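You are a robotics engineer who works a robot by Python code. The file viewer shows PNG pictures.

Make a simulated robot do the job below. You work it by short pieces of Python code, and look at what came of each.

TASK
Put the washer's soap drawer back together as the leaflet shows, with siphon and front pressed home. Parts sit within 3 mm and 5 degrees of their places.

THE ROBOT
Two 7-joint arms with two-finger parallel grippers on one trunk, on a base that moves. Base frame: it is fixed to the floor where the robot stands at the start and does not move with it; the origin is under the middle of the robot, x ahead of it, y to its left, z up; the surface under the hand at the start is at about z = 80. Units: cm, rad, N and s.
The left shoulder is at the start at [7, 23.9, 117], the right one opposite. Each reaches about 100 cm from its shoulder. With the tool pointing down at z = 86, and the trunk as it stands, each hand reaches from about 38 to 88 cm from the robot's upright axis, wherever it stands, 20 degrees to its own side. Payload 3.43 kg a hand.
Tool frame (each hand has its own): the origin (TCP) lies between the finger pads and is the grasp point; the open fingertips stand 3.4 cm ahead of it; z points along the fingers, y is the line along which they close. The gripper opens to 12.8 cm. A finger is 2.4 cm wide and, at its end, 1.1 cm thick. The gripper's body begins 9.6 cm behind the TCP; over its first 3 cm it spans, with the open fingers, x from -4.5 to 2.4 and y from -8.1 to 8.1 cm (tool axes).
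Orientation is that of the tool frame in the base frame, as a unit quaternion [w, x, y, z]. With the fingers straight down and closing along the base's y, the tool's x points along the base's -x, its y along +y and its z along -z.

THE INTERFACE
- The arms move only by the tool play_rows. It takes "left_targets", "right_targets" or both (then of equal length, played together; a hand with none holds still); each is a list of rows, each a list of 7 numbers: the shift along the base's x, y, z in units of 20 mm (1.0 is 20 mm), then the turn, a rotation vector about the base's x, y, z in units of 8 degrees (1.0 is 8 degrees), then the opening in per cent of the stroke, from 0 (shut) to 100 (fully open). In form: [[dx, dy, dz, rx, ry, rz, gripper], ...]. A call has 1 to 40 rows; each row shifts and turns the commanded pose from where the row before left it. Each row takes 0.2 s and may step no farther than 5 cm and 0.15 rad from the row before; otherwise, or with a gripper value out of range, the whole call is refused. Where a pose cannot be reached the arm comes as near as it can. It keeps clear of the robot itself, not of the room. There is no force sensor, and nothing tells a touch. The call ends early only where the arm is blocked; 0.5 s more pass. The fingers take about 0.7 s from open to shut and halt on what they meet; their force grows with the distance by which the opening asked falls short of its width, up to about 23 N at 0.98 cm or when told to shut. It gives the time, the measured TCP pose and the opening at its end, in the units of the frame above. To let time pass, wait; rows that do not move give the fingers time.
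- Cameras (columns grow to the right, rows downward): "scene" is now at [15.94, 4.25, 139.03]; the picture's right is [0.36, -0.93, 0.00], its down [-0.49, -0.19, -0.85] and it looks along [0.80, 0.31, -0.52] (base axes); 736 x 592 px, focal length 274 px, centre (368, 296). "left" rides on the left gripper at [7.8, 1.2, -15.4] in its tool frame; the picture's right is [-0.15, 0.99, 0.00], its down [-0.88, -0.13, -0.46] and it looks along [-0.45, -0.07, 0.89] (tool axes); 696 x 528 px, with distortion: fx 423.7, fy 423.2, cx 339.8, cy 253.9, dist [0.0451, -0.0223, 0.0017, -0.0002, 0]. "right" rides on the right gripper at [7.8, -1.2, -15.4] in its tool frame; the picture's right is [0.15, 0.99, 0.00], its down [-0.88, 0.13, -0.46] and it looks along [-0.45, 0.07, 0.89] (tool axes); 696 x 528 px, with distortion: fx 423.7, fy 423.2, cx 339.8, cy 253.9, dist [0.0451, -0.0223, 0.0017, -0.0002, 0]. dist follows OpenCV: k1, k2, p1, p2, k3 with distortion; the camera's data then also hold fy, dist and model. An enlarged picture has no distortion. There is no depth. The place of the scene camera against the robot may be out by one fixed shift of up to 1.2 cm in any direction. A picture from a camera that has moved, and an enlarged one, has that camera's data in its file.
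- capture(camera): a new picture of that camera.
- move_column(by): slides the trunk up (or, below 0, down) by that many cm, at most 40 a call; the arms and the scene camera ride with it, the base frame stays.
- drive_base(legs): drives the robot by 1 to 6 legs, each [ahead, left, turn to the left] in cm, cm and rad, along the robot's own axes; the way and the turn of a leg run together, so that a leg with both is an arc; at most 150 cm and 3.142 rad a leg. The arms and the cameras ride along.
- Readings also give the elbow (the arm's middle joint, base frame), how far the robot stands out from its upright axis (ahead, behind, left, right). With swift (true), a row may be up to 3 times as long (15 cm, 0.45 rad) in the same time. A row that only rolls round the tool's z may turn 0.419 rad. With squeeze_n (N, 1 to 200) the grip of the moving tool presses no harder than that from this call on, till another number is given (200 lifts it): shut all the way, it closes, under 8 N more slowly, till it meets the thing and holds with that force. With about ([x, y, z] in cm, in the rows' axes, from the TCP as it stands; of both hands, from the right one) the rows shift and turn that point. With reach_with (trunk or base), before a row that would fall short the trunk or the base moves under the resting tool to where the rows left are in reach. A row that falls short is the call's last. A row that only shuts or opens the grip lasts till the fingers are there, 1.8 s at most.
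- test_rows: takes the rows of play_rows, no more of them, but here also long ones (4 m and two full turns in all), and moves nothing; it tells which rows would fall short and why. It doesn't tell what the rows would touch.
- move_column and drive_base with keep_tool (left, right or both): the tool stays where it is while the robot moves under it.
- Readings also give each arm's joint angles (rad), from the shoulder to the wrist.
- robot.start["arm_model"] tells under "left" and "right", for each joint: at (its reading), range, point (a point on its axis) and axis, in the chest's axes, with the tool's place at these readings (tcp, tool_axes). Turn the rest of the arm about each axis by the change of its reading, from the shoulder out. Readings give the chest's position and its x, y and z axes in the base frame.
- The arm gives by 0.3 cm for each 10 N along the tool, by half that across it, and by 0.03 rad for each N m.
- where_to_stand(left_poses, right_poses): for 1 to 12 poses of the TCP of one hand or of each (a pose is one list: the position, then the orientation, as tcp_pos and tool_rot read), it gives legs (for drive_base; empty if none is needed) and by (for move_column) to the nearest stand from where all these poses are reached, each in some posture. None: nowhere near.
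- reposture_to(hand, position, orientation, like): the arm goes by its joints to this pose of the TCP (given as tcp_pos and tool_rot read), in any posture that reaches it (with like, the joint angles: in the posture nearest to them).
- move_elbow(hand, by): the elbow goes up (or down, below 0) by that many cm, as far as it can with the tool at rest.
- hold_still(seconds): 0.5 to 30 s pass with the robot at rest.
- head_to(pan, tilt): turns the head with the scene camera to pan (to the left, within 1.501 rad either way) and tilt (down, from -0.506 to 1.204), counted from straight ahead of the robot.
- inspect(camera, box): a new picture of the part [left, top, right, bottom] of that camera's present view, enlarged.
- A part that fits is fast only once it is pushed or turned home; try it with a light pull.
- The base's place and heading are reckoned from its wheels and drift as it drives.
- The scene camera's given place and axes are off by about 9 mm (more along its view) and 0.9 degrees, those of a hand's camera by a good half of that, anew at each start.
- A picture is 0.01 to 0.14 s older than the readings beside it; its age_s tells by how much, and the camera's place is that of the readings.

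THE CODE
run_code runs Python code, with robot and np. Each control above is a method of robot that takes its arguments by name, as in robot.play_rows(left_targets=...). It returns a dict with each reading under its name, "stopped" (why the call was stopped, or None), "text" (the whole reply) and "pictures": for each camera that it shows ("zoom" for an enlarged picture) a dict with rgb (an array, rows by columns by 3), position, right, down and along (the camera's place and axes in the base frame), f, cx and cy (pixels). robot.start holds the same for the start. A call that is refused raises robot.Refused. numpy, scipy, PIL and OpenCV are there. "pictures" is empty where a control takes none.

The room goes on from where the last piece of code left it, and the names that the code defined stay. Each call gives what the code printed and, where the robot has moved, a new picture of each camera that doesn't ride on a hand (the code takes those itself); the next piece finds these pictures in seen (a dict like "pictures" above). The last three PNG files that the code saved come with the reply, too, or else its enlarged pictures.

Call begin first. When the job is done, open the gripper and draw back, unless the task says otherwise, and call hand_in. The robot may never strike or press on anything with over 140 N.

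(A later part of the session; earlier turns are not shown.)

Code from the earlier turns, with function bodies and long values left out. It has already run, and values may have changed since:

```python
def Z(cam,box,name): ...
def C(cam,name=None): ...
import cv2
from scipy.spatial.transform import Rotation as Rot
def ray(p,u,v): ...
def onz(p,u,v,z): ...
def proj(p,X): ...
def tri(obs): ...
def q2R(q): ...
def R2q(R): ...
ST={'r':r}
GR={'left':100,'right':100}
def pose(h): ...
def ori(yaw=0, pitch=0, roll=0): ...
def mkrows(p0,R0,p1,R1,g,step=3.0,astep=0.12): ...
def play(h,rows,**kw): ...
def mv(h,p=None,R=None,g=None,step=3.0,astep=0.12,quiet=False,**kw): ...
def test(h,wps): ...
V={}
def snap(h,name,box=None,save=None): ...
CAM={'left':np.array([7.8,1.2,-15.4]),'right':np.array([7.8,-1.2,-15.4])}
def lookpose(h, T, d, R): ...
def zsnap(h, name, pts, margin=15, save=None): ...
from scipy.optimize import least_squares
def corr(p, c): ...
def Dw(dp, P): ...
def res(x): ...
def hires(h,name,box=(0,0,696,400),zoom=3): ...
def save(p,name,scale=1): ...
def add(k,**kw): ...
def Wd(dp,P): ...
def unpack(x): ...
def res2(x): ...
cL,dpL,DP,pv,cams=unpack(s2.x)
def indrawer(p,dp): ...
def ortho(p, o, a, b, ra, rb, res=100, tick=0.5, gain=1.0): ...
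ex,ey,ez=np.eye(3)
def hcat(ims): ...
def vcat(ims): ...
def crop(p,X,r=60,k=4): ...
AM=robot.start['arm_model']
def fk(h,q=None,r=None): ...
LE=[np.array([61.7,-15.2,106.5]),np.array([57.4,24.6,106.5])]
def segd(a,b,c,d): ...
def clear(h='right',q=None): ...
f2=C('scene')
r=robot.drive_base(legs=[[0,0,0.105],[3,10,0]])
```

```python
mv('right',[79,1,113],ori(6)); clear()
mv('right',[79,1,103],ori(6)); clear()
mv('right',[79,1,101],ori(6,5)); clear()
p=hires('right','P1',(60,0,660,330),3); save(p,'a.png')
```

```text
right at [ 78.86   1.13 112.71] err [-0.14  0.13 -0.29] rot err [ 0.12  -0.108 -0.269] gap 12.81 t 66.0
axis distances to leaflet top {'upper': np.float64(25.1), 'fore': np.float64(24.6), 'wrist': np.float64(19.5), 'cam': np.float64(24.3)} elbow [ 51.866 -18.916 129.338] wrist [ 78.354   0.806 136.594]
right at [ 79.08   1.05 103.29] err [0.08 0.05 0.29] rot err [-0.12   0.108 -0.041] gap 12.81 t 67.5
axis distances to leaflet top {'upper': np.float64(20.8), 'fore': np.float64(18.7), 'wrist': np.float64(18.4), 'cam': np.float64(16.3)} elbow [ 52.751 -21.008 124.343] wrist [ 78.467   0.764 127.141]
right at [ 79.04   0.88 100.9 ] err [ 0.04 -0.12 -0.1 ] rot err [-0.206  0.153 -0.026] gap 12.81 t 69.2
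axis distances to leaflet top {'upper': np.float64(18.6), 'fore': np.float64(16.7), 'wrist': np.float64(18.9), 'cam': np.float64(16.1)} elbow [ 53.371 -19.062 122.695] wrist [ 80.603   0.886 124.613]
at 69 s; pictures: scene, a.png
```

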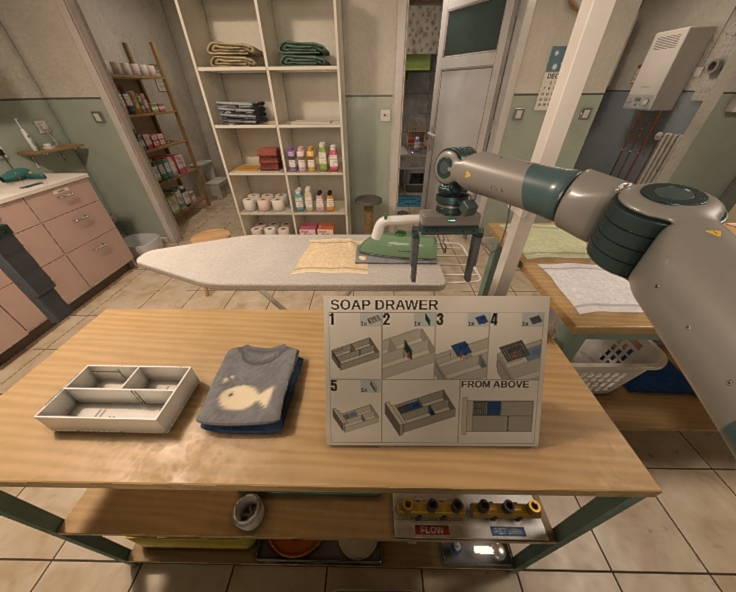

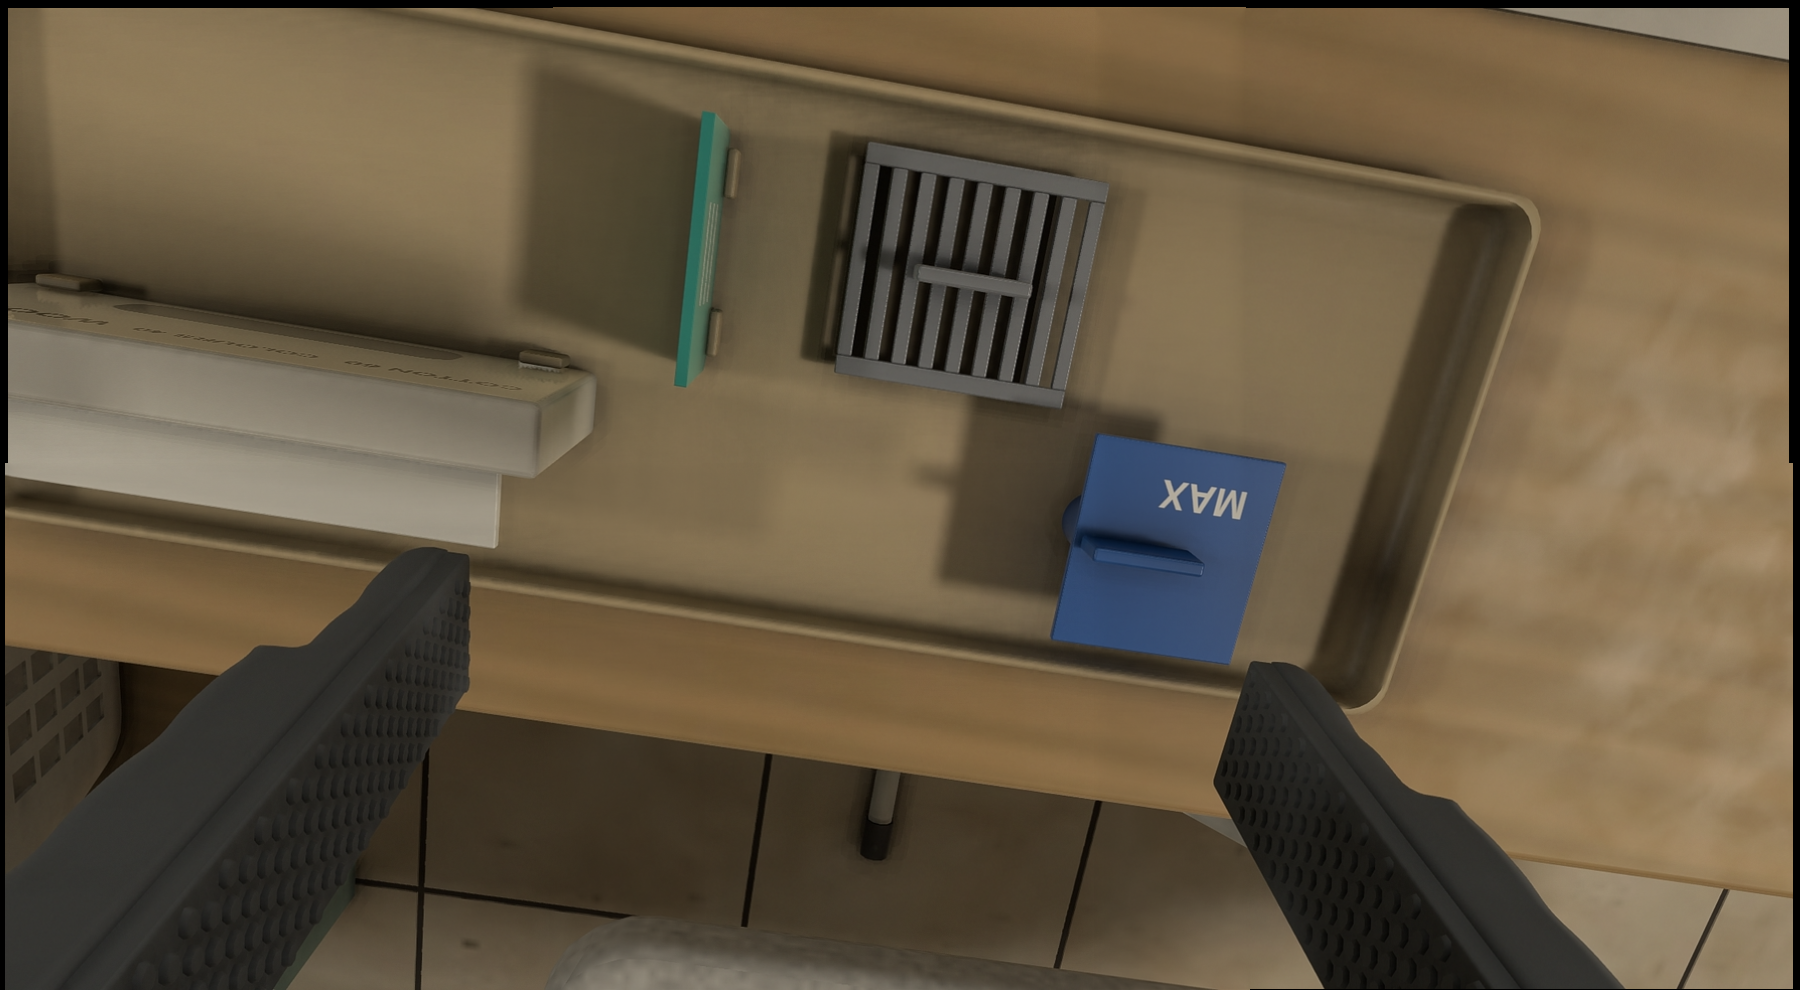

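```python
mv('right',[77,10,101],ori(-84,0)); clear()
p=hires('right','P2',(200,0,500,390),3); save(p,'a.png')
test('right',[([82,-3,101],ori(-174,0))])
mv('right',[82,-3,101],ori(-174,0)); clear()
p=hires('right','P3',(100,90,660,370),3); save(p,'b.png')
```

```text
right at [ 77.11   9.92 101.29] err [ 0.11 -0.08  0.29] rot err [-0.162 -0.008  0.324] gap 12.81 t 72.7
axis distances to leaflet top {'upper': np.float64(20.6), 'fore': np.float64(18.8), 'wrist': np.float64(17.5), 'cam': np.float64(19.3)} elbow [ 53.292 -14.873 125.361] wrist [ 76.508   9.706 125.113]
every row is in reach
right at [ 81.86  -3.04 100.75] err [-0.14 -0.04 -0.25] rot err [-0.331 -0.247 -0.155] gap 12.81 t 76.0
axis distances to leaflet top {'upper': np.float64(22.1), 'fore': np.float64(18.9), 'wrist': np.float64(20.9), 'cam': np.float64(30.4)} elbow [ 52.561 -20.955 125.786] wrist [ 81.335  -3.233 124.692]
at 76 s; pictures: scene, a.png, b.png
```

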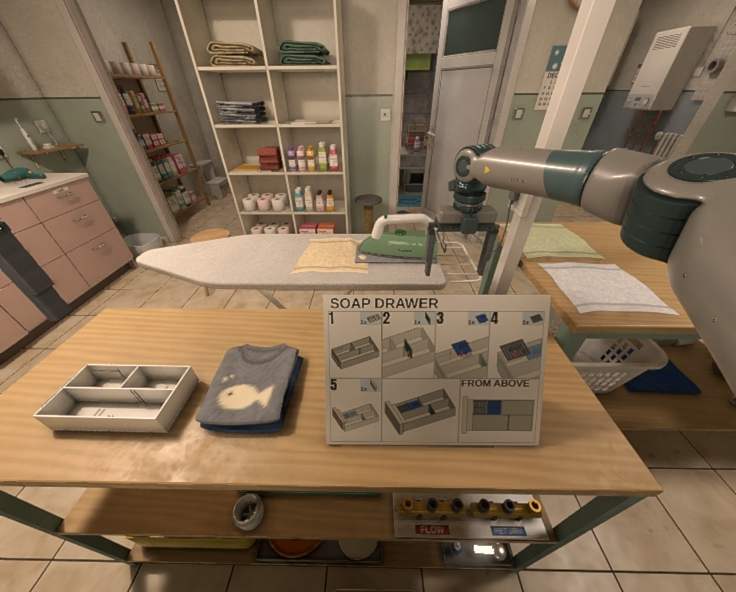

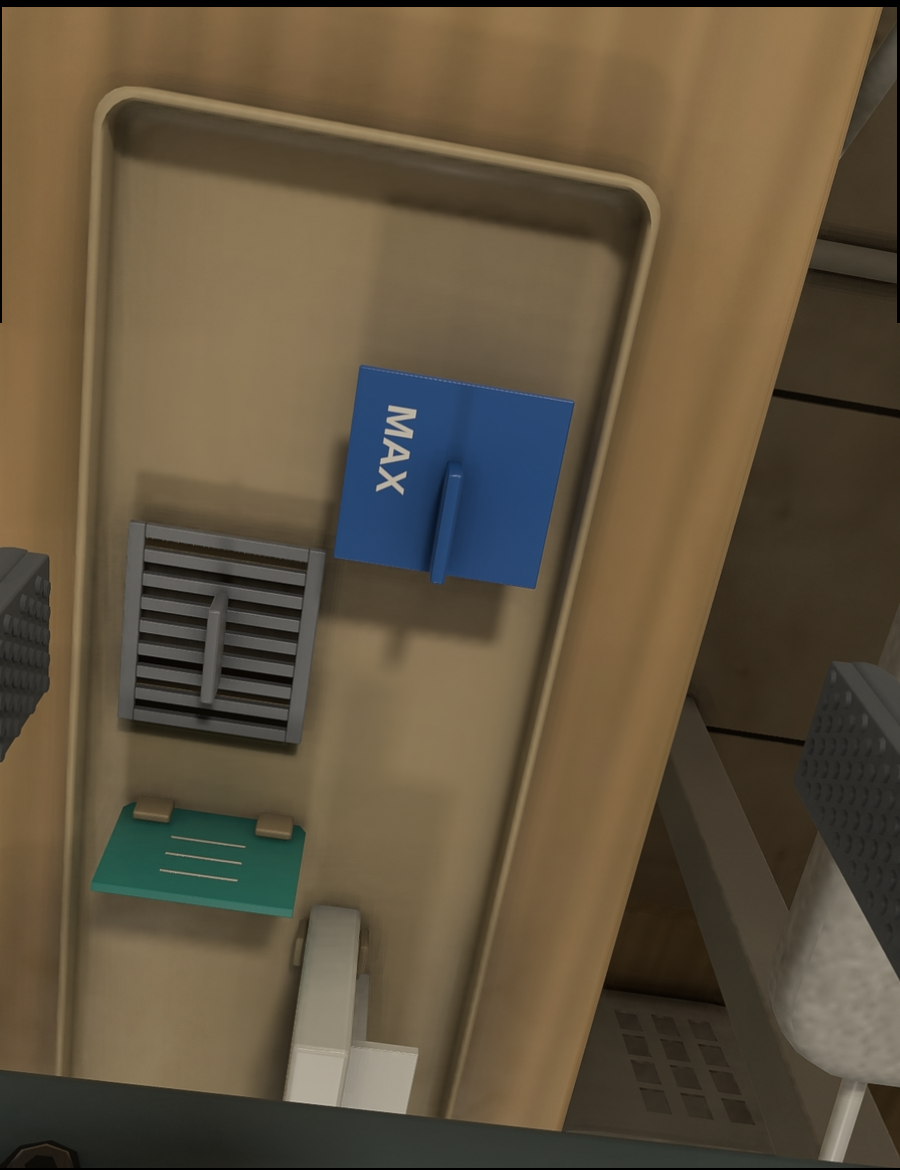

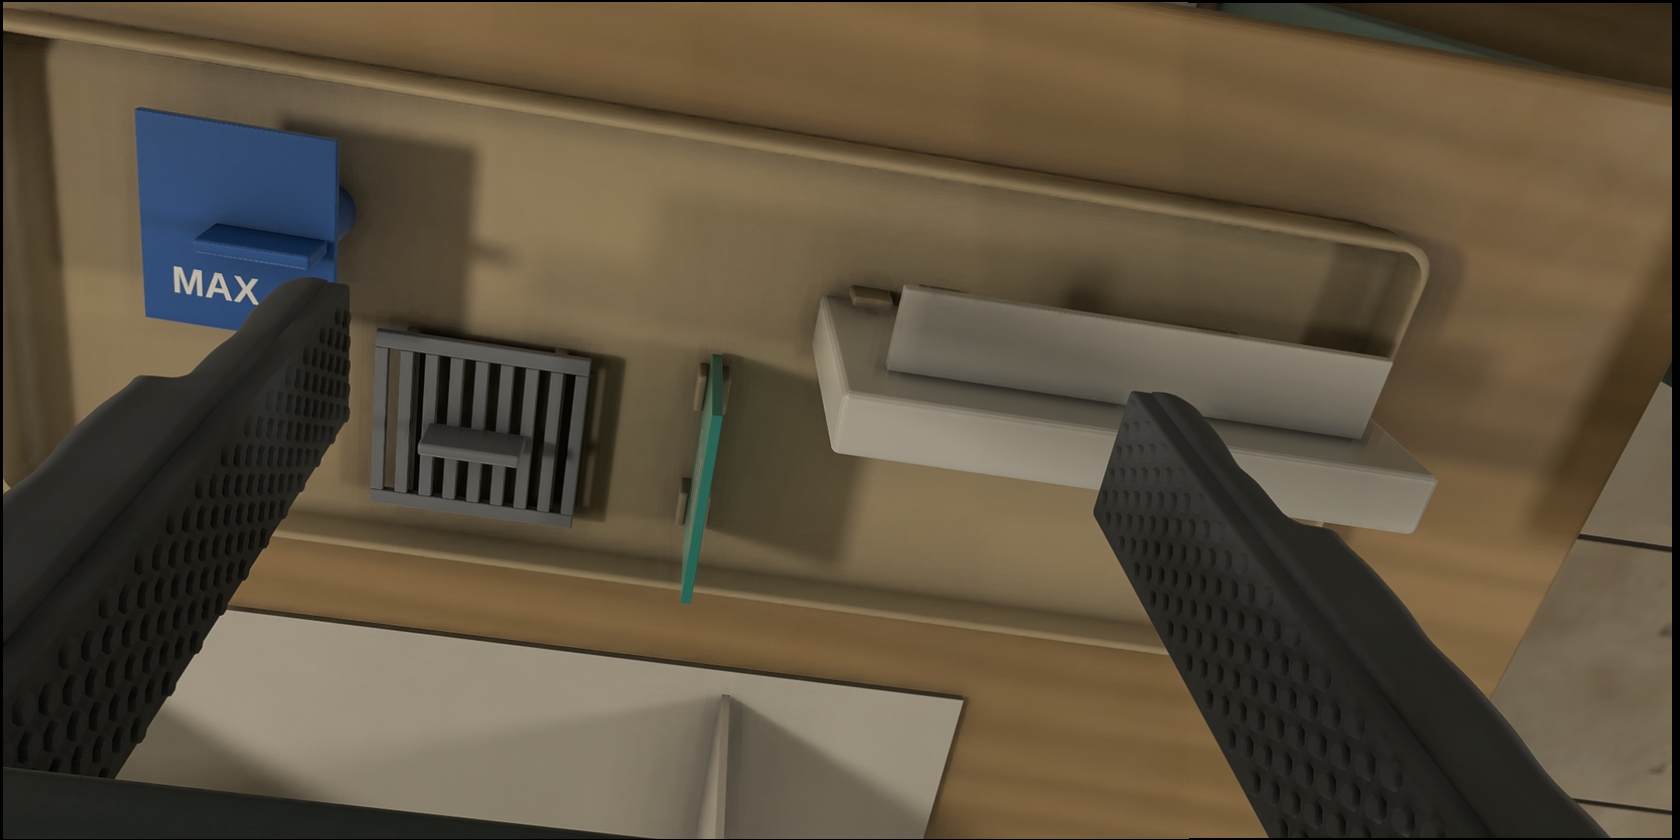

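```python
test('right',[([79,-6,101],ori(-220,0)),([79,-8,101],ori(-264,0))])
mv('right',[79,-8,101],ori(-264,0)); clear()
p=hires('right','P4',(200,0,500,390),3); save(p,'a.png')
mv('right',[79,3,97],ori(-264,-12)); clear()
p=hires('right','P5',(200,60,500,390),3); save(p,'b.png')
```

```text
every row is in reach
right at [ 79.21  -7.76 101.12] err [0.21 0.24 0.12] rot err [0.    0.    0.077] gap 12.81 t 79.3
axis distances to leaflet top {'upper': np.float64(27.3), 'fore': np.float64(20.6), 'wrist': np.float64(17.8), 'cam': np.float64(21.7)} elbow [ 50.524 -26.17  128.81 ] wrist [ 78.754  -7.977 124.899]
right at [78.99  2.76 97.05] err [-0.01 -0.24  0.05] rot err [-0.211 -0.082  0.105] gap 12.81 t 80.8
axis distances to leaflet top {'upper': np.float64(21.9), 'fore': np.float64(16.7), 'wrist': np.float64(18.7), 'cam': np.float64(20.4)} elbow [ 52.505 -22.592 124.962] wrist [ 79.036  -2.123 120.448]
at 81 s; pictures: scene, a.png, b.png
```

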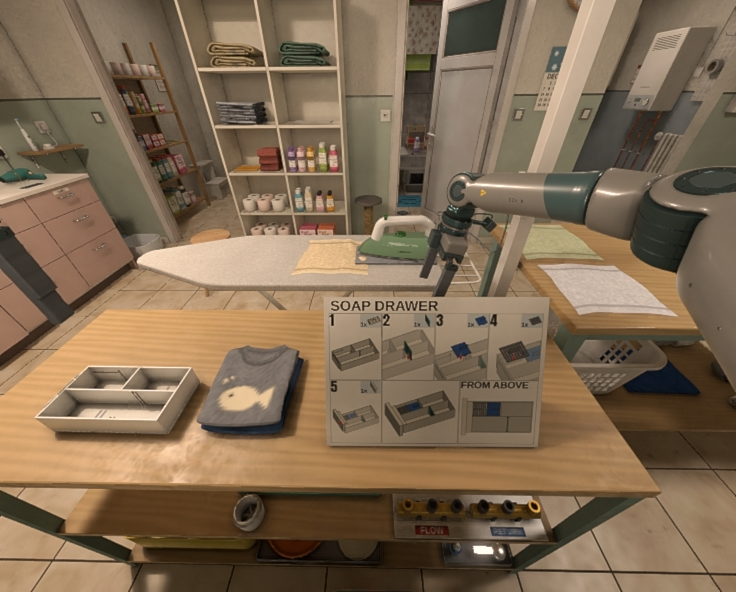

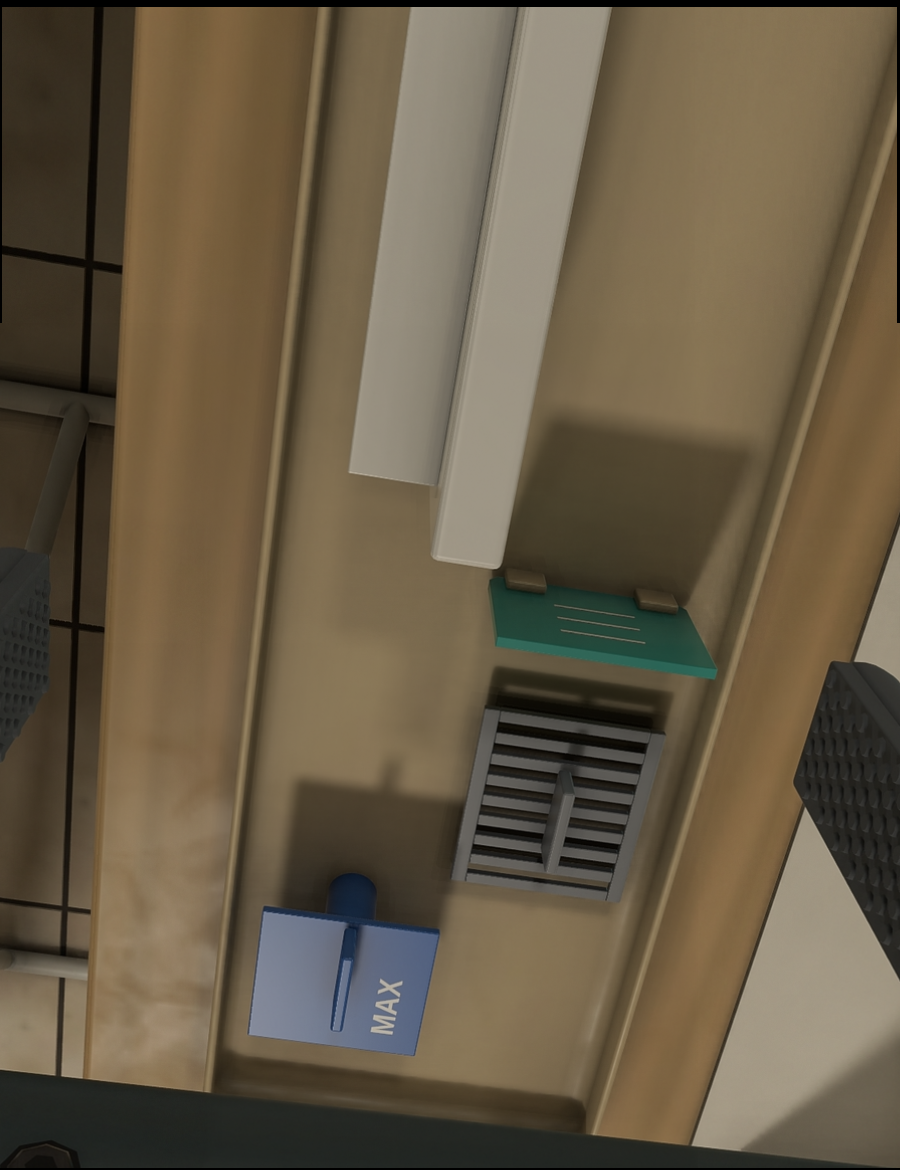

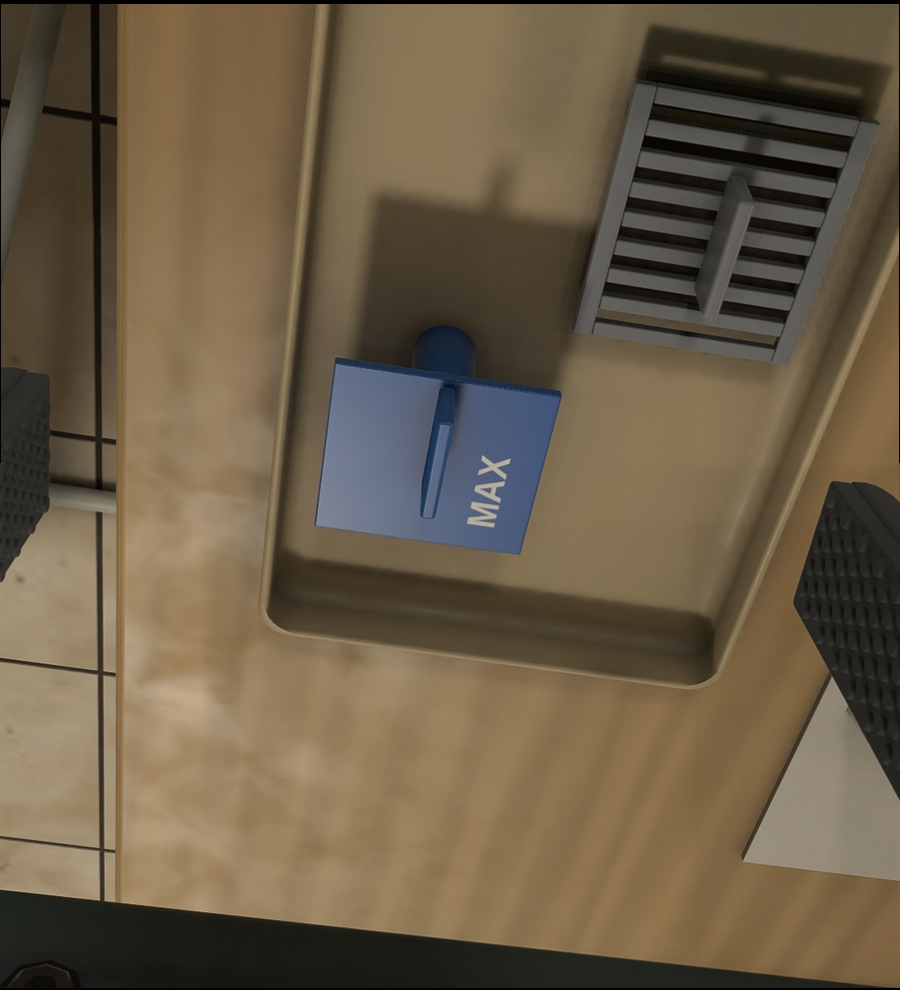

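```python
OP={
'Smm':dict(P1=(1098,434),P2=(335,557),P4=(439,935),P5=(561,398)),
'Smp':dict(P1=(1286,464),P2=(360,368),P3=(146,316),P4=(414,1055),P5=(520,554)),
'Spp':dict(P1=(1229,664),P2=(573,404),P3=(135,111),P4=(248,1034),P5=(315,525)),
'Spm':dict(P1=(1053,639),P2=(535,588),P3=(336,143),P4=(263,912),P5=(335,364)),
'Stm':dict(P1=(1096.5,554),P2=(437,583),P3=(308,263),P4=(348,959),P5=(446,423)),
'Stp':dict(P1=(1203,571),P2=(455,476),P3=(194,245),P4=(336,1031),P5=(427,518)),
'Gmm':dict(P1=(869,142),P2=(119,718),P3=(570,528),P4=(665,734),P5=(879,123)),
'Gmp':dict(P1=(1109,184),P2=(131,522),P3=(370,500),P4=(619,902),P5=(788,364)),
'Gpp':dict(P1=(1063,408),P2=(325,551),P3=(376,332),P4=(452,880),P5=(574,332)),
'Gpm':dict(P1=(836,372),P2=(299,744),P3=(591,360),P4=(485,709),P5=(637,83)),
'Gtm':dict(P1=(917,272),P2=(207,703),P3=(517,461),P4=(568,793),P5=(745,203)),
'Gtp':dict(P1=(1031,290),P2=(218,599),P3=(419,448),P4=(551,872),P5=(710,317)),
'Vmm':dict(P1=(703,112),P2=(91,890),P3=(691,604),P4=(716,670)),
'Vmp':dict(P1=(715,114),P2=(93,883),P3=(681,602),P4=(716,679)),
'Vpp':dict(P1=(686,387),P2=(293,909),P3=(712,415),P4=(496,646)),
'Vpm':dict(P1=(674,386),P2=(292,917),P3=(723,416),P4=(496,637)),
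'Fmp':dict(P1=(539,404),P2=(295,1048),P3=(832,451),P4=(501,569)),
'Fpp':dict(P1=(535,477),P2=(349,1052),P3=(847,395),P4=(433,559)),
'Flp':dict(P1=(495,547),P2=(418,1052),P3=(903,289),P4=(349,473))}
pviews=['P1','P2','P3','P4','P5']; pk=list(OP)
X0=np.concatenate([tri([(V[v],*uv) for v,uv in OP[k].items()])[0] for k in pk])
def un3(x):
    c=x[:6]; P=dict(zip(pk,x[6:6+3*len(pk)].reshape(-1,3))); pv=x[6+3*len(pk):].reshape(-1,6)
    return c,P,pv,{v:corr(corr(V[v],c),pv[i]) for i,v in enumerate(pviews)}
def res3(x):
    c,P,pv,cm=un3(x);o=[]
    for v in pviews:
        ks=[k for k in pk if v in OP[k]]
        o+=list(((proj(cm[v],[P[k] for k in ks])-np.array([OP[k][v] for k in ks]))/0.7).ravel())
    return np.r_[o,c[:3]/0.35,c[3:]/0.007,(pv/np.array([.06]*3+[.002]*3)).ravel()]
s3=least_squares(res3,np.r_[np.zeros(6),X0,np.zeros(30)],loss='soft_l1',f_scale=2)
cR,PP,pv,PC=un3(s3.x)
print(cR,np.sqrt(np.mean(s3.fun**2))); print(pv)
print('sd',np.sqrt(np.diag(np.linalg.inv(s3.jac.T@s3.jac)))[:9])
for k in PP: print(k,PP[k])
def dl(a,b):
    d=PP[b]-PP[a]; print(a,b,'len %.3f'%np.linalg.norm(d[:2]),'ang %.2f'%np.degrees(np.arctan2(d[1],d[0])),'dz %.2f'%d[2])
for a,b in [('Smm','Spm'),('Smp','Spp'),('Smm','Smp'),('Spm','Spp'),('Stm','Stp'),('Gmm','Gpm'),('Gmp','Gpp'),('Gmm','Gmp'),('Gpm','Gpp'),('Gtm','Gtp'),('Vmm','Vpm'),('Vmp','Vpp'),('Vmm','Vmp'),('Vpm','Vpp'),('Fmp','Fpp')]: dl(a,b)
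```

```text
[-0.243 -0.295 -1.003 -0.003 -0.005  0.003] 1.170948561367078
[[ 0.045 -0.005  0.043  0.     0.     0.001]
 [-0.038  0.018 -0.038 -0.001 -0.001  0.   ]
 [ 0.012  0.026 -0.055 -0.001  0.001 -0.001]
 [-0.019 -0.009  0.082 -0.    -0.     0.   ]
 [-0.007 -0.04  -0.042  0.001 -0.001  0.   ]]
sd [0.078 0.187 0.318 0.002 0.003 0.004 0.062 0.065 0.423]
Smm [75.112  6.891 83.3  ]
Smp [74.638 12.039 83.13 ]
Spp [80.296 12.547 83.16 ]
Spm [80.773  7.424 83.308]
Stm [77.918  7.421 84.856]
Stp [77.658 10.322 84.796]
Gmm [69.699 -0.748 80.987]
Gmp [69.105  5.651 80.958]
Gpp [74.835  6.211 80.965]
Gpm [75.46  -0.205 80.998]
Gtm [72.443  1.252 82.588]
Gtp [72.09   4.252 82.377]
Vmm [70.297 -4.632 84.985]
Vmp [70.272 -4.358 84.982]
Vpp [76.351 -3.79  84.948]
Vpm [76.405 -4.073 84.977]
Fmp [77.235 -6.752 87.625]
Fpp [78.87  -6.595 87.623]
Flp [81.276 -7.619 85.696]
Smm Spm len 5.685 ang 5.38 dz 0.01
Smp Spp len 5.681 ang 5.13 dz 0.03
Smm Smp len 5.170 ang 95.27 dz -0.17
Spm Spp len 5.145 ang 95.32 dz -0.15
Stm Stp len 2.913 ang 95.12 dz -0.06
Gmm Gpm len 5.786 ang 5.38 dz 0.01
Gmp Gpp len 5.757 ang 5.58 dz 0.01
Gmm Gmp len 6.426 ang 95.30 dz -0.03
Gpm Gpp len 6.446 ang 95.56 dz -0.03
Gtm Gtp len 3.021 ang 96.71 dz -0.21
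Vmm Vpm len 6.133 ang 5.23 dz -0.01
Vmp Vpp len 6.105 ang 5.34 dz -0.03
Vmm Vmp len 0.275 ang 95.20 dz -0.00
Vpm Vpp len 0.288 ang 100.78 dz -0.03
Fmp Fpp len 1.643 ang 5.49 dz -0.00
at 81 s; pictures: none, as the robot has not moved
```

```python
def camtool(h,c):
    # nominal camera in the tool frame, averaged over pictures, with correction
    ps_=[p for p in V.values() if p.get('hand')==h]
    pos=np.mean([p['R'].inv().apply(p['position']-p['tcp']) for p in ps_],0)
    ax=[np.mean([p['R'].inv().apply(p[k]) for p in ps_],0) for k in('right','down','along')]
    return dict(position=CAM[h]*0.5+pos*0.5,right=ax[0],down=ax[1],along=ax[2])
def intool(p,c):
    n=NOM[p['hand']]; q=dict(p); q.update(n); return corr(q,c)
NOM={h:camtool(h,None) for h in('left','right')}; print(NOM)
def onplane(p,u,v,n,d):
    o,r_=ray(p,u,v); n=np.array(n,float); return o+r_*(d-o@n)/(r_@n)
for c in (np.zeros(6),cR):
    q=intool(V['P1'],c)
    print([onplane(q,u,v,ey,y) for u,v,y in[(468,556,-6.405),(468,688,-6.405),(1252,662,6.405),(1214,782,6.405)]])
for c in (np.zeros(6),cL):
    q=intool(V['H2'],c)
    print([onplane(q,u,v,ey,y) for u,v,y in[(317,562,-6.395),(356,690,-6.395),(1160,450,6.395),(1157,582,6.395)]])
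for P,R in [([79,-2,93],ori(-264,-35)),([78,8,97],ori(-264,35))]: test('right',[(P,R)])
mv('right',[79,-1,95],ori(-264,-35)); clear()
p=hires('right','P6',(200,0,500,370),3); save(p,'a.png')
mv('right',[78,7,98],ori(-264,35)); clear()
p=hires('right','P7',(200,0,500,390),3); save(p,'b.png')
```

```text
{'left': {'position': array([  7.789,   1.178, -15.409]), 'right': array([-0.147,  0.989,  0.   ]), 'down': array([-0.88 , -0.131, -0.456]), 'along': array([-0.451, -0.067,  0.89 ])}, 'right': {'position': array([  7.781,  -1.151, -15.344]), 'right': array([ 0.148,  0.989, -0.   ]), 'down': array([-0.88 ,  0.132, -0.456]), 'along': array([-0.451,  0.067,  0.89 ])}}
[array([ 0.181, -6.405,  5.506]), array([-2.367, -6.405,  5.664]), array([1.114, 6.405, 3.159]), array([-1.036,  6.405,  3.138])]
[array([ 1.436, -6.405,  2.989]), array([-0.878, -6.405,  3.075]), array([1.289, 6.405, 3.46 ]), array([-0.998,  6.405,  3.458])]
[array([ 0.514, -6.395,  4.954]), array([-2.015, -6.395,  4.961]), array([2.087, 6.395, 0.304]), array([0.238, 6.395, 0.313])]
[array([ 1.244, -6.395,  2.876]), array([-1.023, -6.395,  2.864]), array([1.219, 6.395, 2.74 ]), array([-0.908,  6.395,  2.761])]
every row is in reach
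every row is in reach
right at [78.91 -0.72 94.86] err [-0.09  0.28 -0.14] rot err [ 0.44   0.352 -0.031] gap 12.81 t 82.8
axis distances to leaflet top {'upper': np.float64(22.4), 'fore': np.float64(12.7), 'wrist': np.float64(18.2), 'cam': np.float64(19.9)} elbow [ 50.546 -30.751 118.225] wrist [ 79.945 -14.508 114.345]
right at [77.77  6.85 98.19] err [-0.23 -0.15  0.19] rot err [0.053 0.033 0.026] gap 12.81 t 85.6
axis distances to leaflet top {'upper': np.float64(20.9), 'fore': np.float64(16.0), 'wrist': np.float64(17.9), 'cam': np.float64(21.1)} elbow [ 52.051  -2.67  125.725] wrist [ 75.904  19.948 117.811]
at 86 s; pictures: scene, a.png, b.png
```

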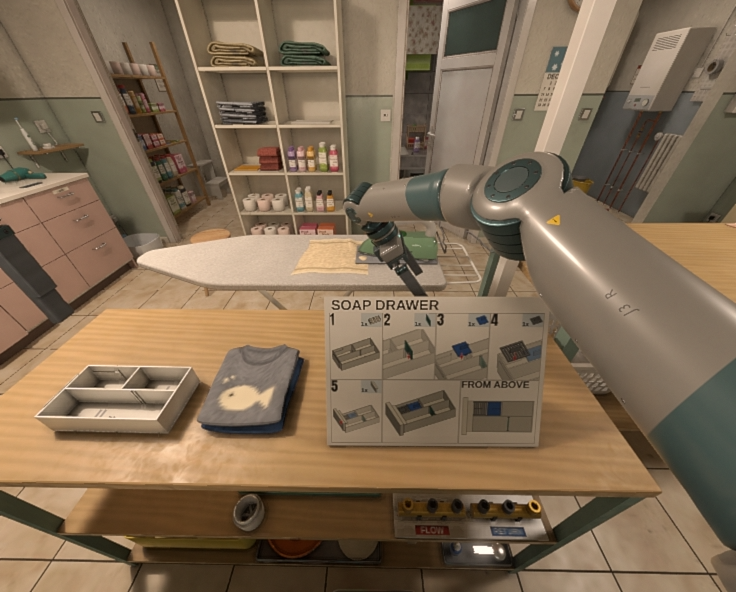

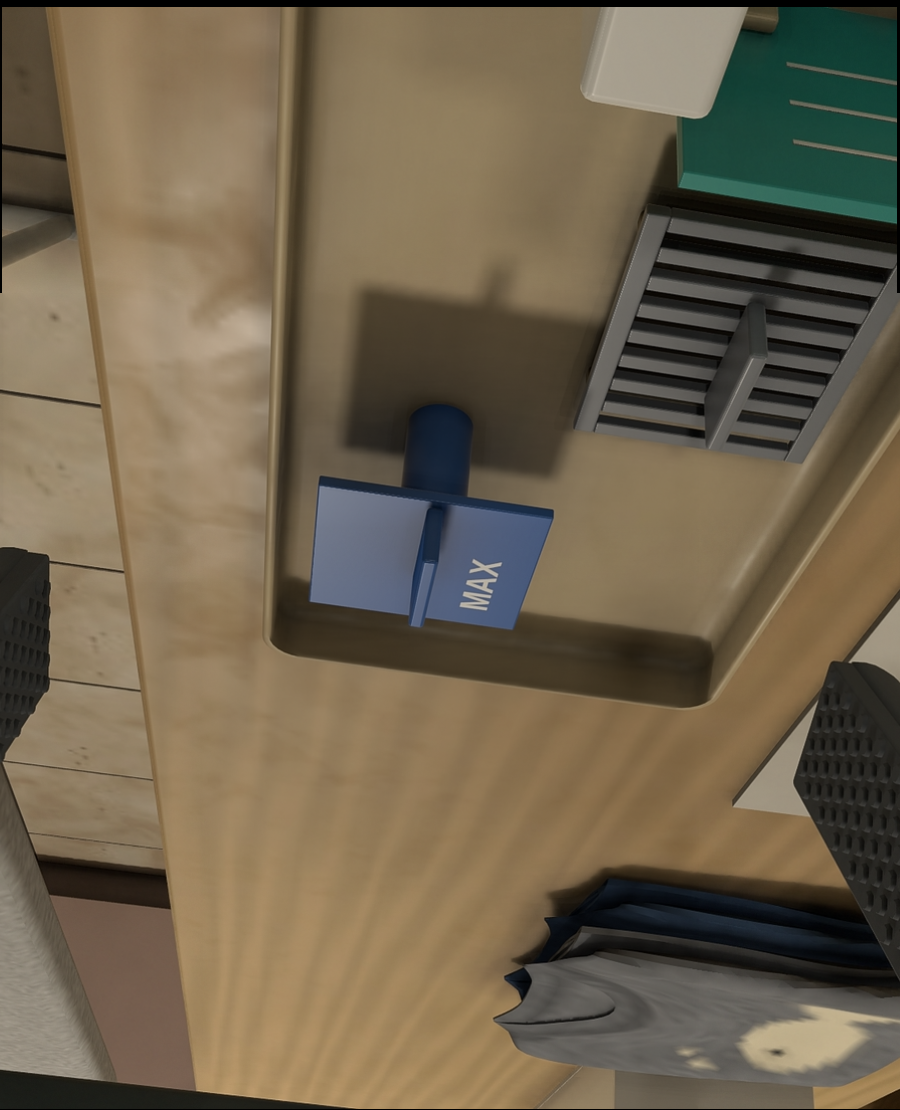

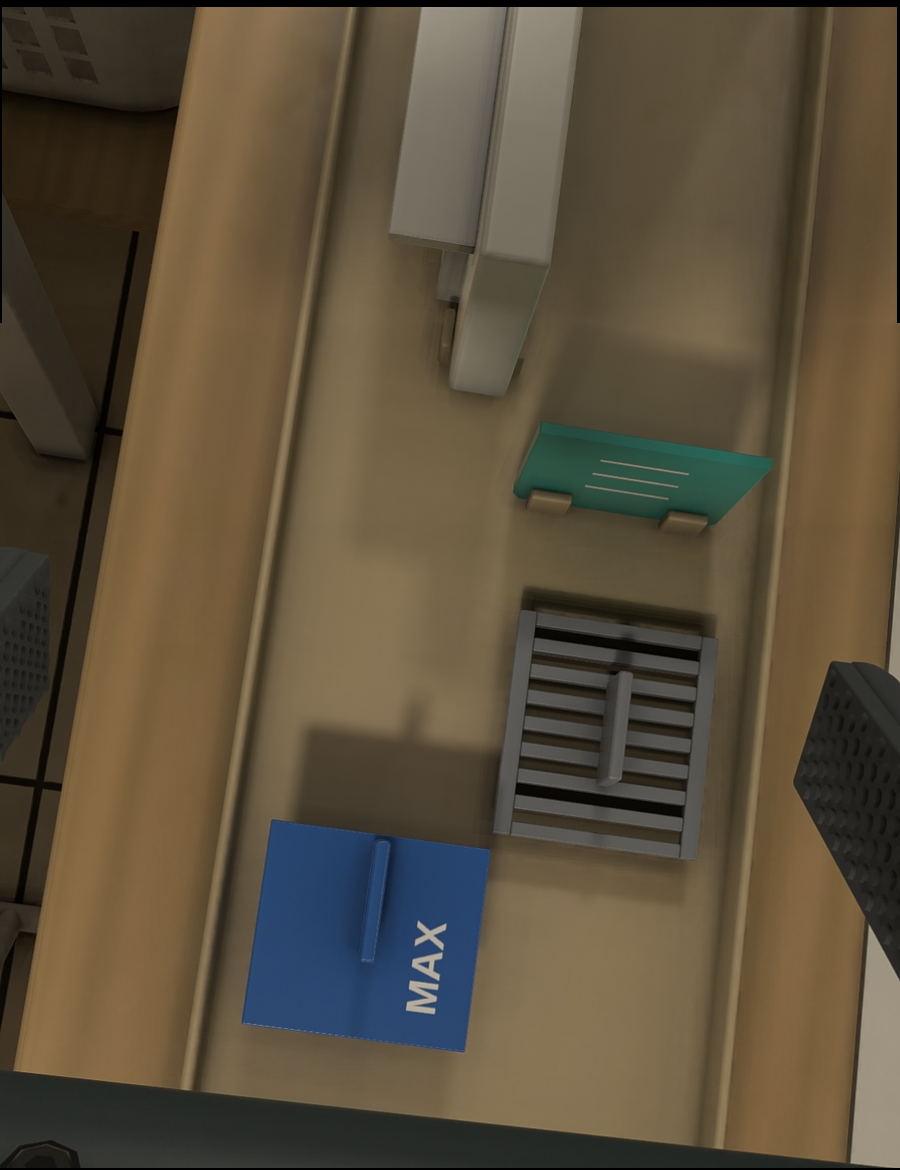

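```python
for k,uv in dict(Smm=(553,519),Smp=(513,629),Spp=(309,601),Spm=(319,486),Stm=(430,563),Stp=(416,626),Gmp=(801,463),Gpp=(573,429),Gpm=(647,207),Vpp=(679,186),Vpm=(683,171),Gtm=(759,355),Gtp=(714,448)).items(): OP[k]['P6']=uv
for k,uv in dict(Smm=(490,851),Smp=(464,1051),Spp=(242,1022),Spm=(272,820),Stm=(383,840),Stp=(367,962),Gmm=(717,638),Gmp=(696,858),Gpp=(494,832),Gpm=(521,610),Gtm=(626,673),Gtp=(615,781),Vmm=(771,458),Vmp=(770,470),Vpp=(539,434),Vpm=(541,423),Flp=(390,234),Fmp=(549,264),Fpp=(480,254)).items(): OP[k]['P7']=uv
pviews=['P1','P2','P3','P4','P5','P6','P7']
fing={'right':[((468,556),1,-1),((468,688),-1,-1),((1252,662),1,1),((1214,782),-1,1)],'left':[((317,562),1,-1),((356,690),-1,-1),((1160,450),1,1),((1157,582),-1,1)]}
def resf(h,c,a,zt,x0):
    q=intool(V['P1' if h=='right' else 'H2'],c)
    return ((proj(q,[[x0+sx*a,sy*6.4,zt] for uv,sx,sy in fing[h]])-np.array([f[0] for f in fing[h]]))/3).ravel()
def res4(x):
    return np.r_[res3(x[:-3]),resf('right',x[:6],*x[-3:]),x[-1]/0.05,(x[-2]-3.3)/0.3]
s3=least_squares(res4,np.r_[s3.x[:6+3*len(pk)],np.zeros(42),1.1,3.3,0],loss='soft_l1',f_scale=2)
cR,PP,pv,PC=un3(s3.x[:-3])
print(cR,s3.x[-3:],np.sqrt(np.mean(s3.fun**2))); print(pv); print(s3.fun[-10:])
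print('sd',np.sqrt(np.diag(np.linalg.inv(s3.jac.T@s3.jac)))[:9])
for k in PP: print(k,PP[k],{v:np.round(proj(PC[v],PP[k])[0]-uv).astype(int).tolist() for v,uv in OP[k].items() if np.linalg.norm(proj(PC[v],PP[k])[0]-uv)>2.2})
for a,b in [('Smm','Spm'),('Smp','Spp'),('Smm','Smp'),('Spm','Spp'),('Stm','Stp'),('Gmm','Gpm'),('Gmp','Gpp'),('Gmm','Gmp'),('Gpm','Gpp'),('Gtm','Gtp'),('Vmm','Vpm'),('Vmp','Vpp'),('Vmm','Vmp'),('Vpm','Vpp'),('Fmp','Fpp')]: dl(a,b)
```

```text
[-0.218 -0.132 -1.073 -0.003 -0.005  0.006] [1.149 3.2   0.051] 1.242131711342607
[[ 0.055 -0.047  0.034  0.001 -0.     0.001]
 [-0.062  0.027 -0.016 -0.001 -0.001  0.   ]
 [-0.027  0.028 -0.033 -0.001 -0.    -0.002]
 [-0.027  0.027  0.136 -0.    -0.     0.   ]
 [-0.019 -0.021 -0.048  0.001 -0.001 -0.   ]
 [-0.09  -0.076 -0.035  0.001 -0.002  0.   ]
 [ 0.029 -0.029 -0.062  0.001  0.001  0.   ]]
[ 1.095  0.399  0.701  0.053 -0.017  0.075 -0.057  0.49   1.026 -0.332]
sd [0.041 0.061 0.131 0.001 0.002 0.002 0.044 0.044 0.11 ]
Smm [75.136  6.871 83.717] {}
Smp [74.681 11.966 83.556] {}
Spp [80.295 12.455 83.577] {}
Spm [80.749  7.373 83.74 ] {}
Stm [77.925  7.37  85.3  ] {}
Stp [77.663 10.266 85.193] {}
Gmm [69.765 -0.696 81.446] {}
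Gmp [69.192  5.639 81.439] {}
Gpp [74.872  6.181 81.427] {}
Gpm [75.465 -0.171 81.371] {'P2': [2, -2], 'P6': [1, 2]}
Gtm [72.474  1.289 83.017] {}
Gtp [72.155  4.234 82.905] {'P2': [-3, 9]}
Vmm [70.343 -4.54  85.396] {}
Vmp [70.313 -4.264 85.377] {}
Vpp [76.341 -3.713 85.36 ] {}
Vpm [76.387 -3.996 85.38 ] {}
Fmp [77.217 -6.667 88.05 ] {'P3': [1, 2]}
Fpp [78.843 -6.513 88.03 ] {}
Flp [81.209 -7.533 86.119] {}
Smm Spm len 5.636 ang 5.12 dz 0.02
Smp Spp len 5.635 ang 4.99 dz 0.02
Smm Smp len 5.115 ang 95.11 dz -0.16
Spm Spp len 5.103 ang 95.11 dz -0.16
Stm Stp len 2.908 ang 95.16 dz -0.11
Gmm Gpm len 5.725 ang 5.26 dz -0.07
Gmp Gpp len 5.706 ang 5.45 dz -0.01
Gmm Gmp len 6.361 ang 95.16 dz -0.01
Gpm Gpp len 6.380 ang 95.34 dz 0.06
Gtm Gtp len 2.962 ang 96.17 dz -0.11
Vmm Vpm len 6.069 ang 5.14 dz -0.02
Vmp Vpp len 6.053 ang 5.22 dz -0.02
Vmm Vmp len 0.278 ang 96.21 dz -0.02
Vpm Vpp len 0.287 ang 99.22 dz -0.02
Fmp Fpp len 1.633 ang 5.41 dz -0.02
at 86 s; pictures: none, as the robot has not moved
```

```python
VC=np.mean([PP[k] for k in('Vmm','Vmp','Vpp','Vpm')],0); print(VC)
mv('right',[78,2,101],ori(-220,0))
mv('right',[VC[0]+1,VC[1],99],ori(-174.8,0),g=22); clear()
ST['r']=robot.move_elbow(hand='right',by=6); print(ST['r']['text']); clear()
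mv('right',[VC[0],VC[1],91.5],ori(-174.8,0)); clear()
p=snap('right','g1',[200,130,480,400])
```

```text
[73.346 -4.128 85.378]
right at [ 78.19   2.15 100.91] err [ 0.19  0.15 -0.09] rot err [-0.225 -0.284  0.122] gap 12.81 t 88.0
right at [74.19 -4.15 98.97] err [-0.156 -0.022 -0.03 ] rot err [ 0.338  0.13  -0.271] gap 2.78 t 90.1
axis distances to leaflet top {'upper': np.float64(26.1), 'fore': np.float64(17.7), 'wrist': np.float64(13.3), 'cam': np.float64(22.6)} elbow [ 50.354 -28.519 125.905] wrist [ 73.915  -4.479 122.738]
time: 91.5
left_tcp_pos: [40.61, 64.47, 115.9]
left_tool_rot: [0.002, -0.051, 0.999, 0.0]
left_finger_gap: 12.79
left_joint angles: [-0.023, 2.168, 0.14, 1.902, 2.166, -1.468, 0.353]
left_elbow: [6.57, 69.95, 141.1]
right_tcp_pos: [74.22, -4.16, 98.97]
right_tool_rot: [-0.002, 0.999, 0.044, -0.002]
right_finger_gap: 2.78
right_joint angles: [2.03, 0.449, -2.255, 1.379, -1.042, 1.229, 0.707]
right_elbow: [49.26, -25.33, 132.55]
trunk travel left (down, up): [-64.6, 29.4]
robot x, y, heading: [2.33, 10.33, 0.1]
stands out: [80.6, 29.9, 67.7, 48.9]
chest position: [2.51, 10.31, 116.65]
chest axes: [[0.9949, 0.1012, -0.0036], [-0.1012, 0.9949, -0.0009], [0.0035, 0.0013, 1.0]]
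head pan, tilt: [0.002, 0.648]
axis distances to leaflet top {'upper': np.float64(30.5), 'fore': np.float64(19.8), 'wrist': np.float64(13.4), 'cam': np.float64(22.7)} elbow [ 49.413 -25.617 132.407] wrist [ 74.035  -4.555 122.749]
right at [73.38 -4.06 91.7 ] err [0.034 0.068 0.2  ] rot err [ 0.219  0.239 -0.156] gap 2.78 t 92.6
axis distances to leaflet top {'upper': np.float64(26.1), 'fore': np.float64(13.4), 'wrist': np.float64(12.4), 'cam': np.float64(20.2)} elbow [ 50.601 -26.832 127.074] wrist [ 73.023  -4.349 115.459]
at 93 s; pictures: scene, v_g1.png
```

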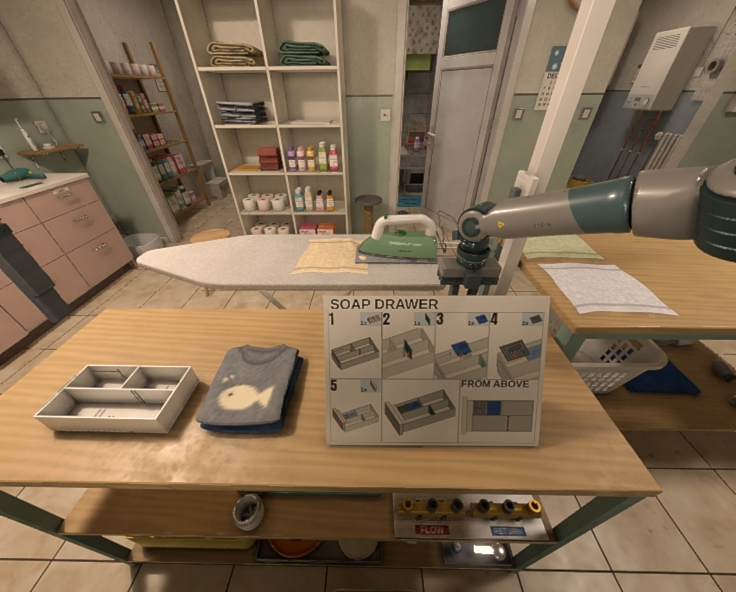

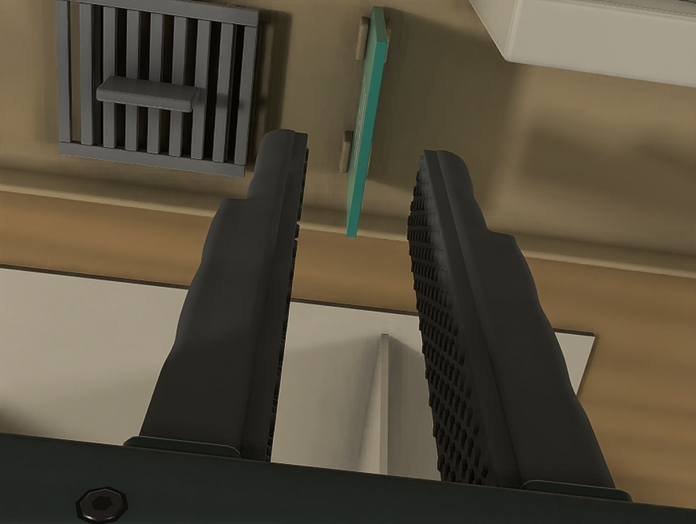

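```python
CC={'left':cL,'right':cR}
def cw(p): return corr(p,CC[p['hand']])
def ct(p): return intool(p,CC[p['hand']])
def draw(p,segs,col=(255,0,0),im=None):
    im=p['rgb'].copy() if im is None else im
    for sg in segs:
        uv=proj(p,sg)
        if len(uv)==1: cv2.circle(im,tuple((uv[0]*16).round().astype(int)),2*16,col,1,cv2.LINE_AA,4)
        else: cv2.polylines(im,[(uv*16).round().astype(np.int32)],False,col,1,cv2.LINE_AA,4)
    return im
p=V['g1']
print([onz(cw(p),u,v,85.38) for u,v in[(383,41),(352,237)]])
mv('right',[VC[0],VC[1],86.6],ori(-174.8,0),step=1.5); clear()
p=snap('right','g2',[230,130,450,330],save='b.png')
g=ST['r']['right_finger_gap']/2
im=draw(cw(p),[[PP[k] for k in('Vmm','Vmp','Vpp','Vpm','Vmm')]])
im=draw(ct(p),[[[1.15,s_*g,-2],[1.15,s_*g,3.2],[-1.15,s_*g,3.2],[-1.15,s_*g,-2]] for s_ in(1,-1)]+[[[3,0,1.2],[-3,0,1.2]]],(255,255,0),im)
save(im,'a.png')
```

```text
[array([76.281, -3.869, 85.38 ]), array([70.225, -4.418, 85.38 ])]
right at [73.54 -4.24 86.51] err [ 0.194 -0.112 -0.09 ] rot err [-0.338 -0.13   0.416] gap 2.78 t 94.0
axis distances to leaflet top {'upper': np.float64(23.3), 'fore': np.float64(9.6), 'wrist': np.float64(12.4), 'cam': np.float64(20.2)} elbow [ 51.476 -26.267 124.227] wrist [ 72.969  -4.179 110.322]
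at 94 s; pictures: scene, b.png, a.png
```

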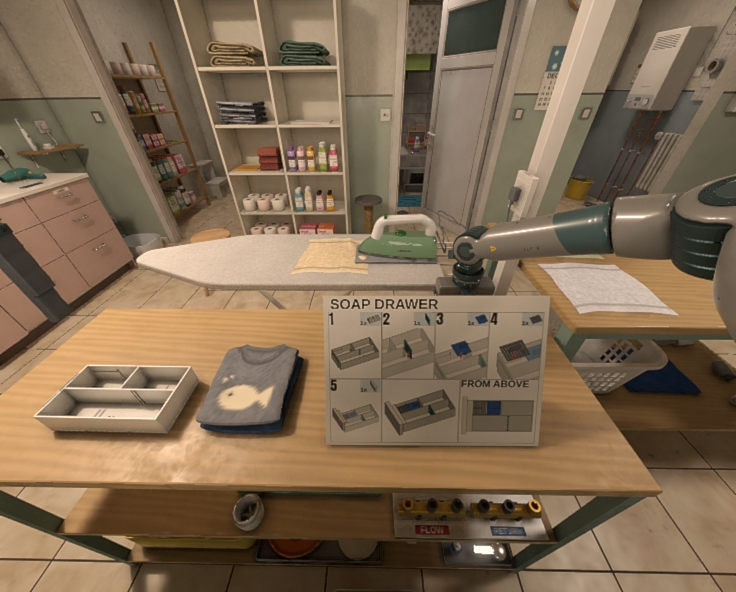

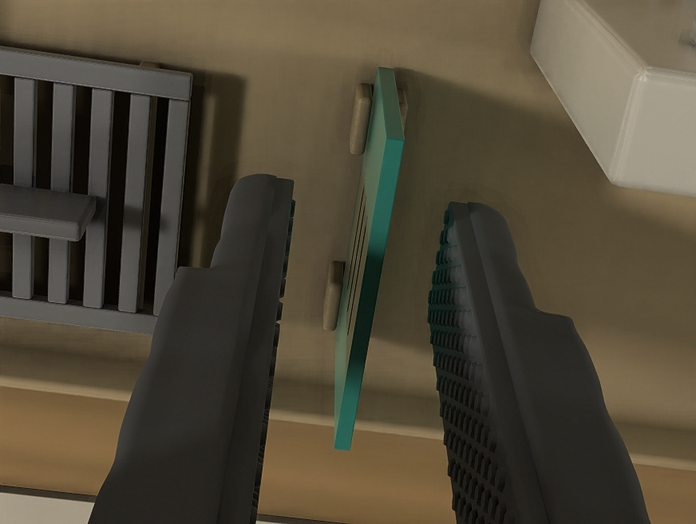

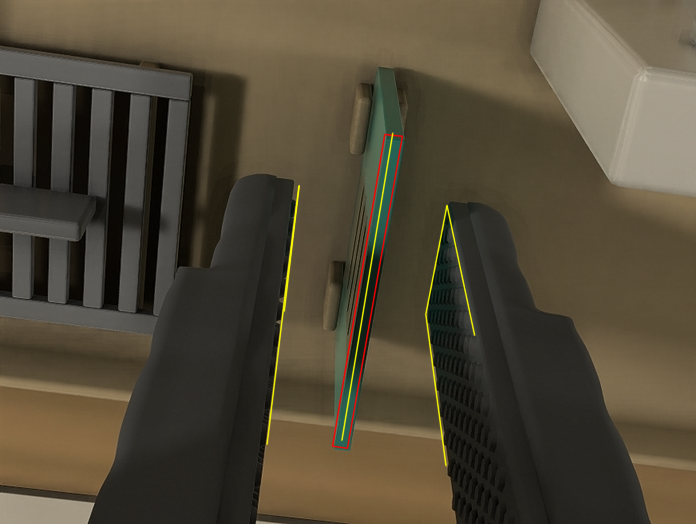

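```python
def grip(h,g,n=1,**kw):
    GR[h]=g; r=play(h,[[0,0,0,0,0,0,g]]*n,**kw); print('gap',r[h+'_finger_gap'],'t',r['time']); return r
def rel(h,d,rv=(0,0,0),n=1,quiet=False,**kw):
    p0,R0=pose(h)
    r=play(h,[list(np.array(d,float)/2/n)+list(np.array(rv,float)/8/n)+[GR[h]]]*n,**kw)
    p1,R1=pose(h)
    if not quiet: print(h,'at',p1,'moved',p1-p0,'turned',np.degrees((R1*R0.inv()).as_rotvec()),'gap',r[h+'_finger_gap'],'t',r['time'])
    return r
grip('right',8); grip('right',0,2)
snap('right','g3',[230,130,450,330],save='a.png')
rel('right',[0,0,1.5],n=4)
rel('right',[0,0,8],n=4); clear()
snap('right','g4',[230,130,450,330],save='b.png')
```

```text
gap 1.02 t 94.5
gap 0.21 t 95.3
right at [73.54 -4.2  87.96] moved [-0.01  0.06  1.44] turned [ 0.    -0.    -0.114] gap 0.21 t 97.3
right at [73.5  -4.33 96.02] moved [-0.04 -0.13  8.06] turned [-0.     0.     0.114] gap 0.21 t 98.8
axis distances to leaflet top {'upper': np.float64(28.4), 'fore': np.float64(16.9), 'wrist': np.float64(12.5), 'cam': np.float64(21.0)} elbow [ 49.909 -27.211 129.313] wrist [ 73.066  -4.452 119.88 ]
at 99 s; pictures: scene, a.png, b.png
```

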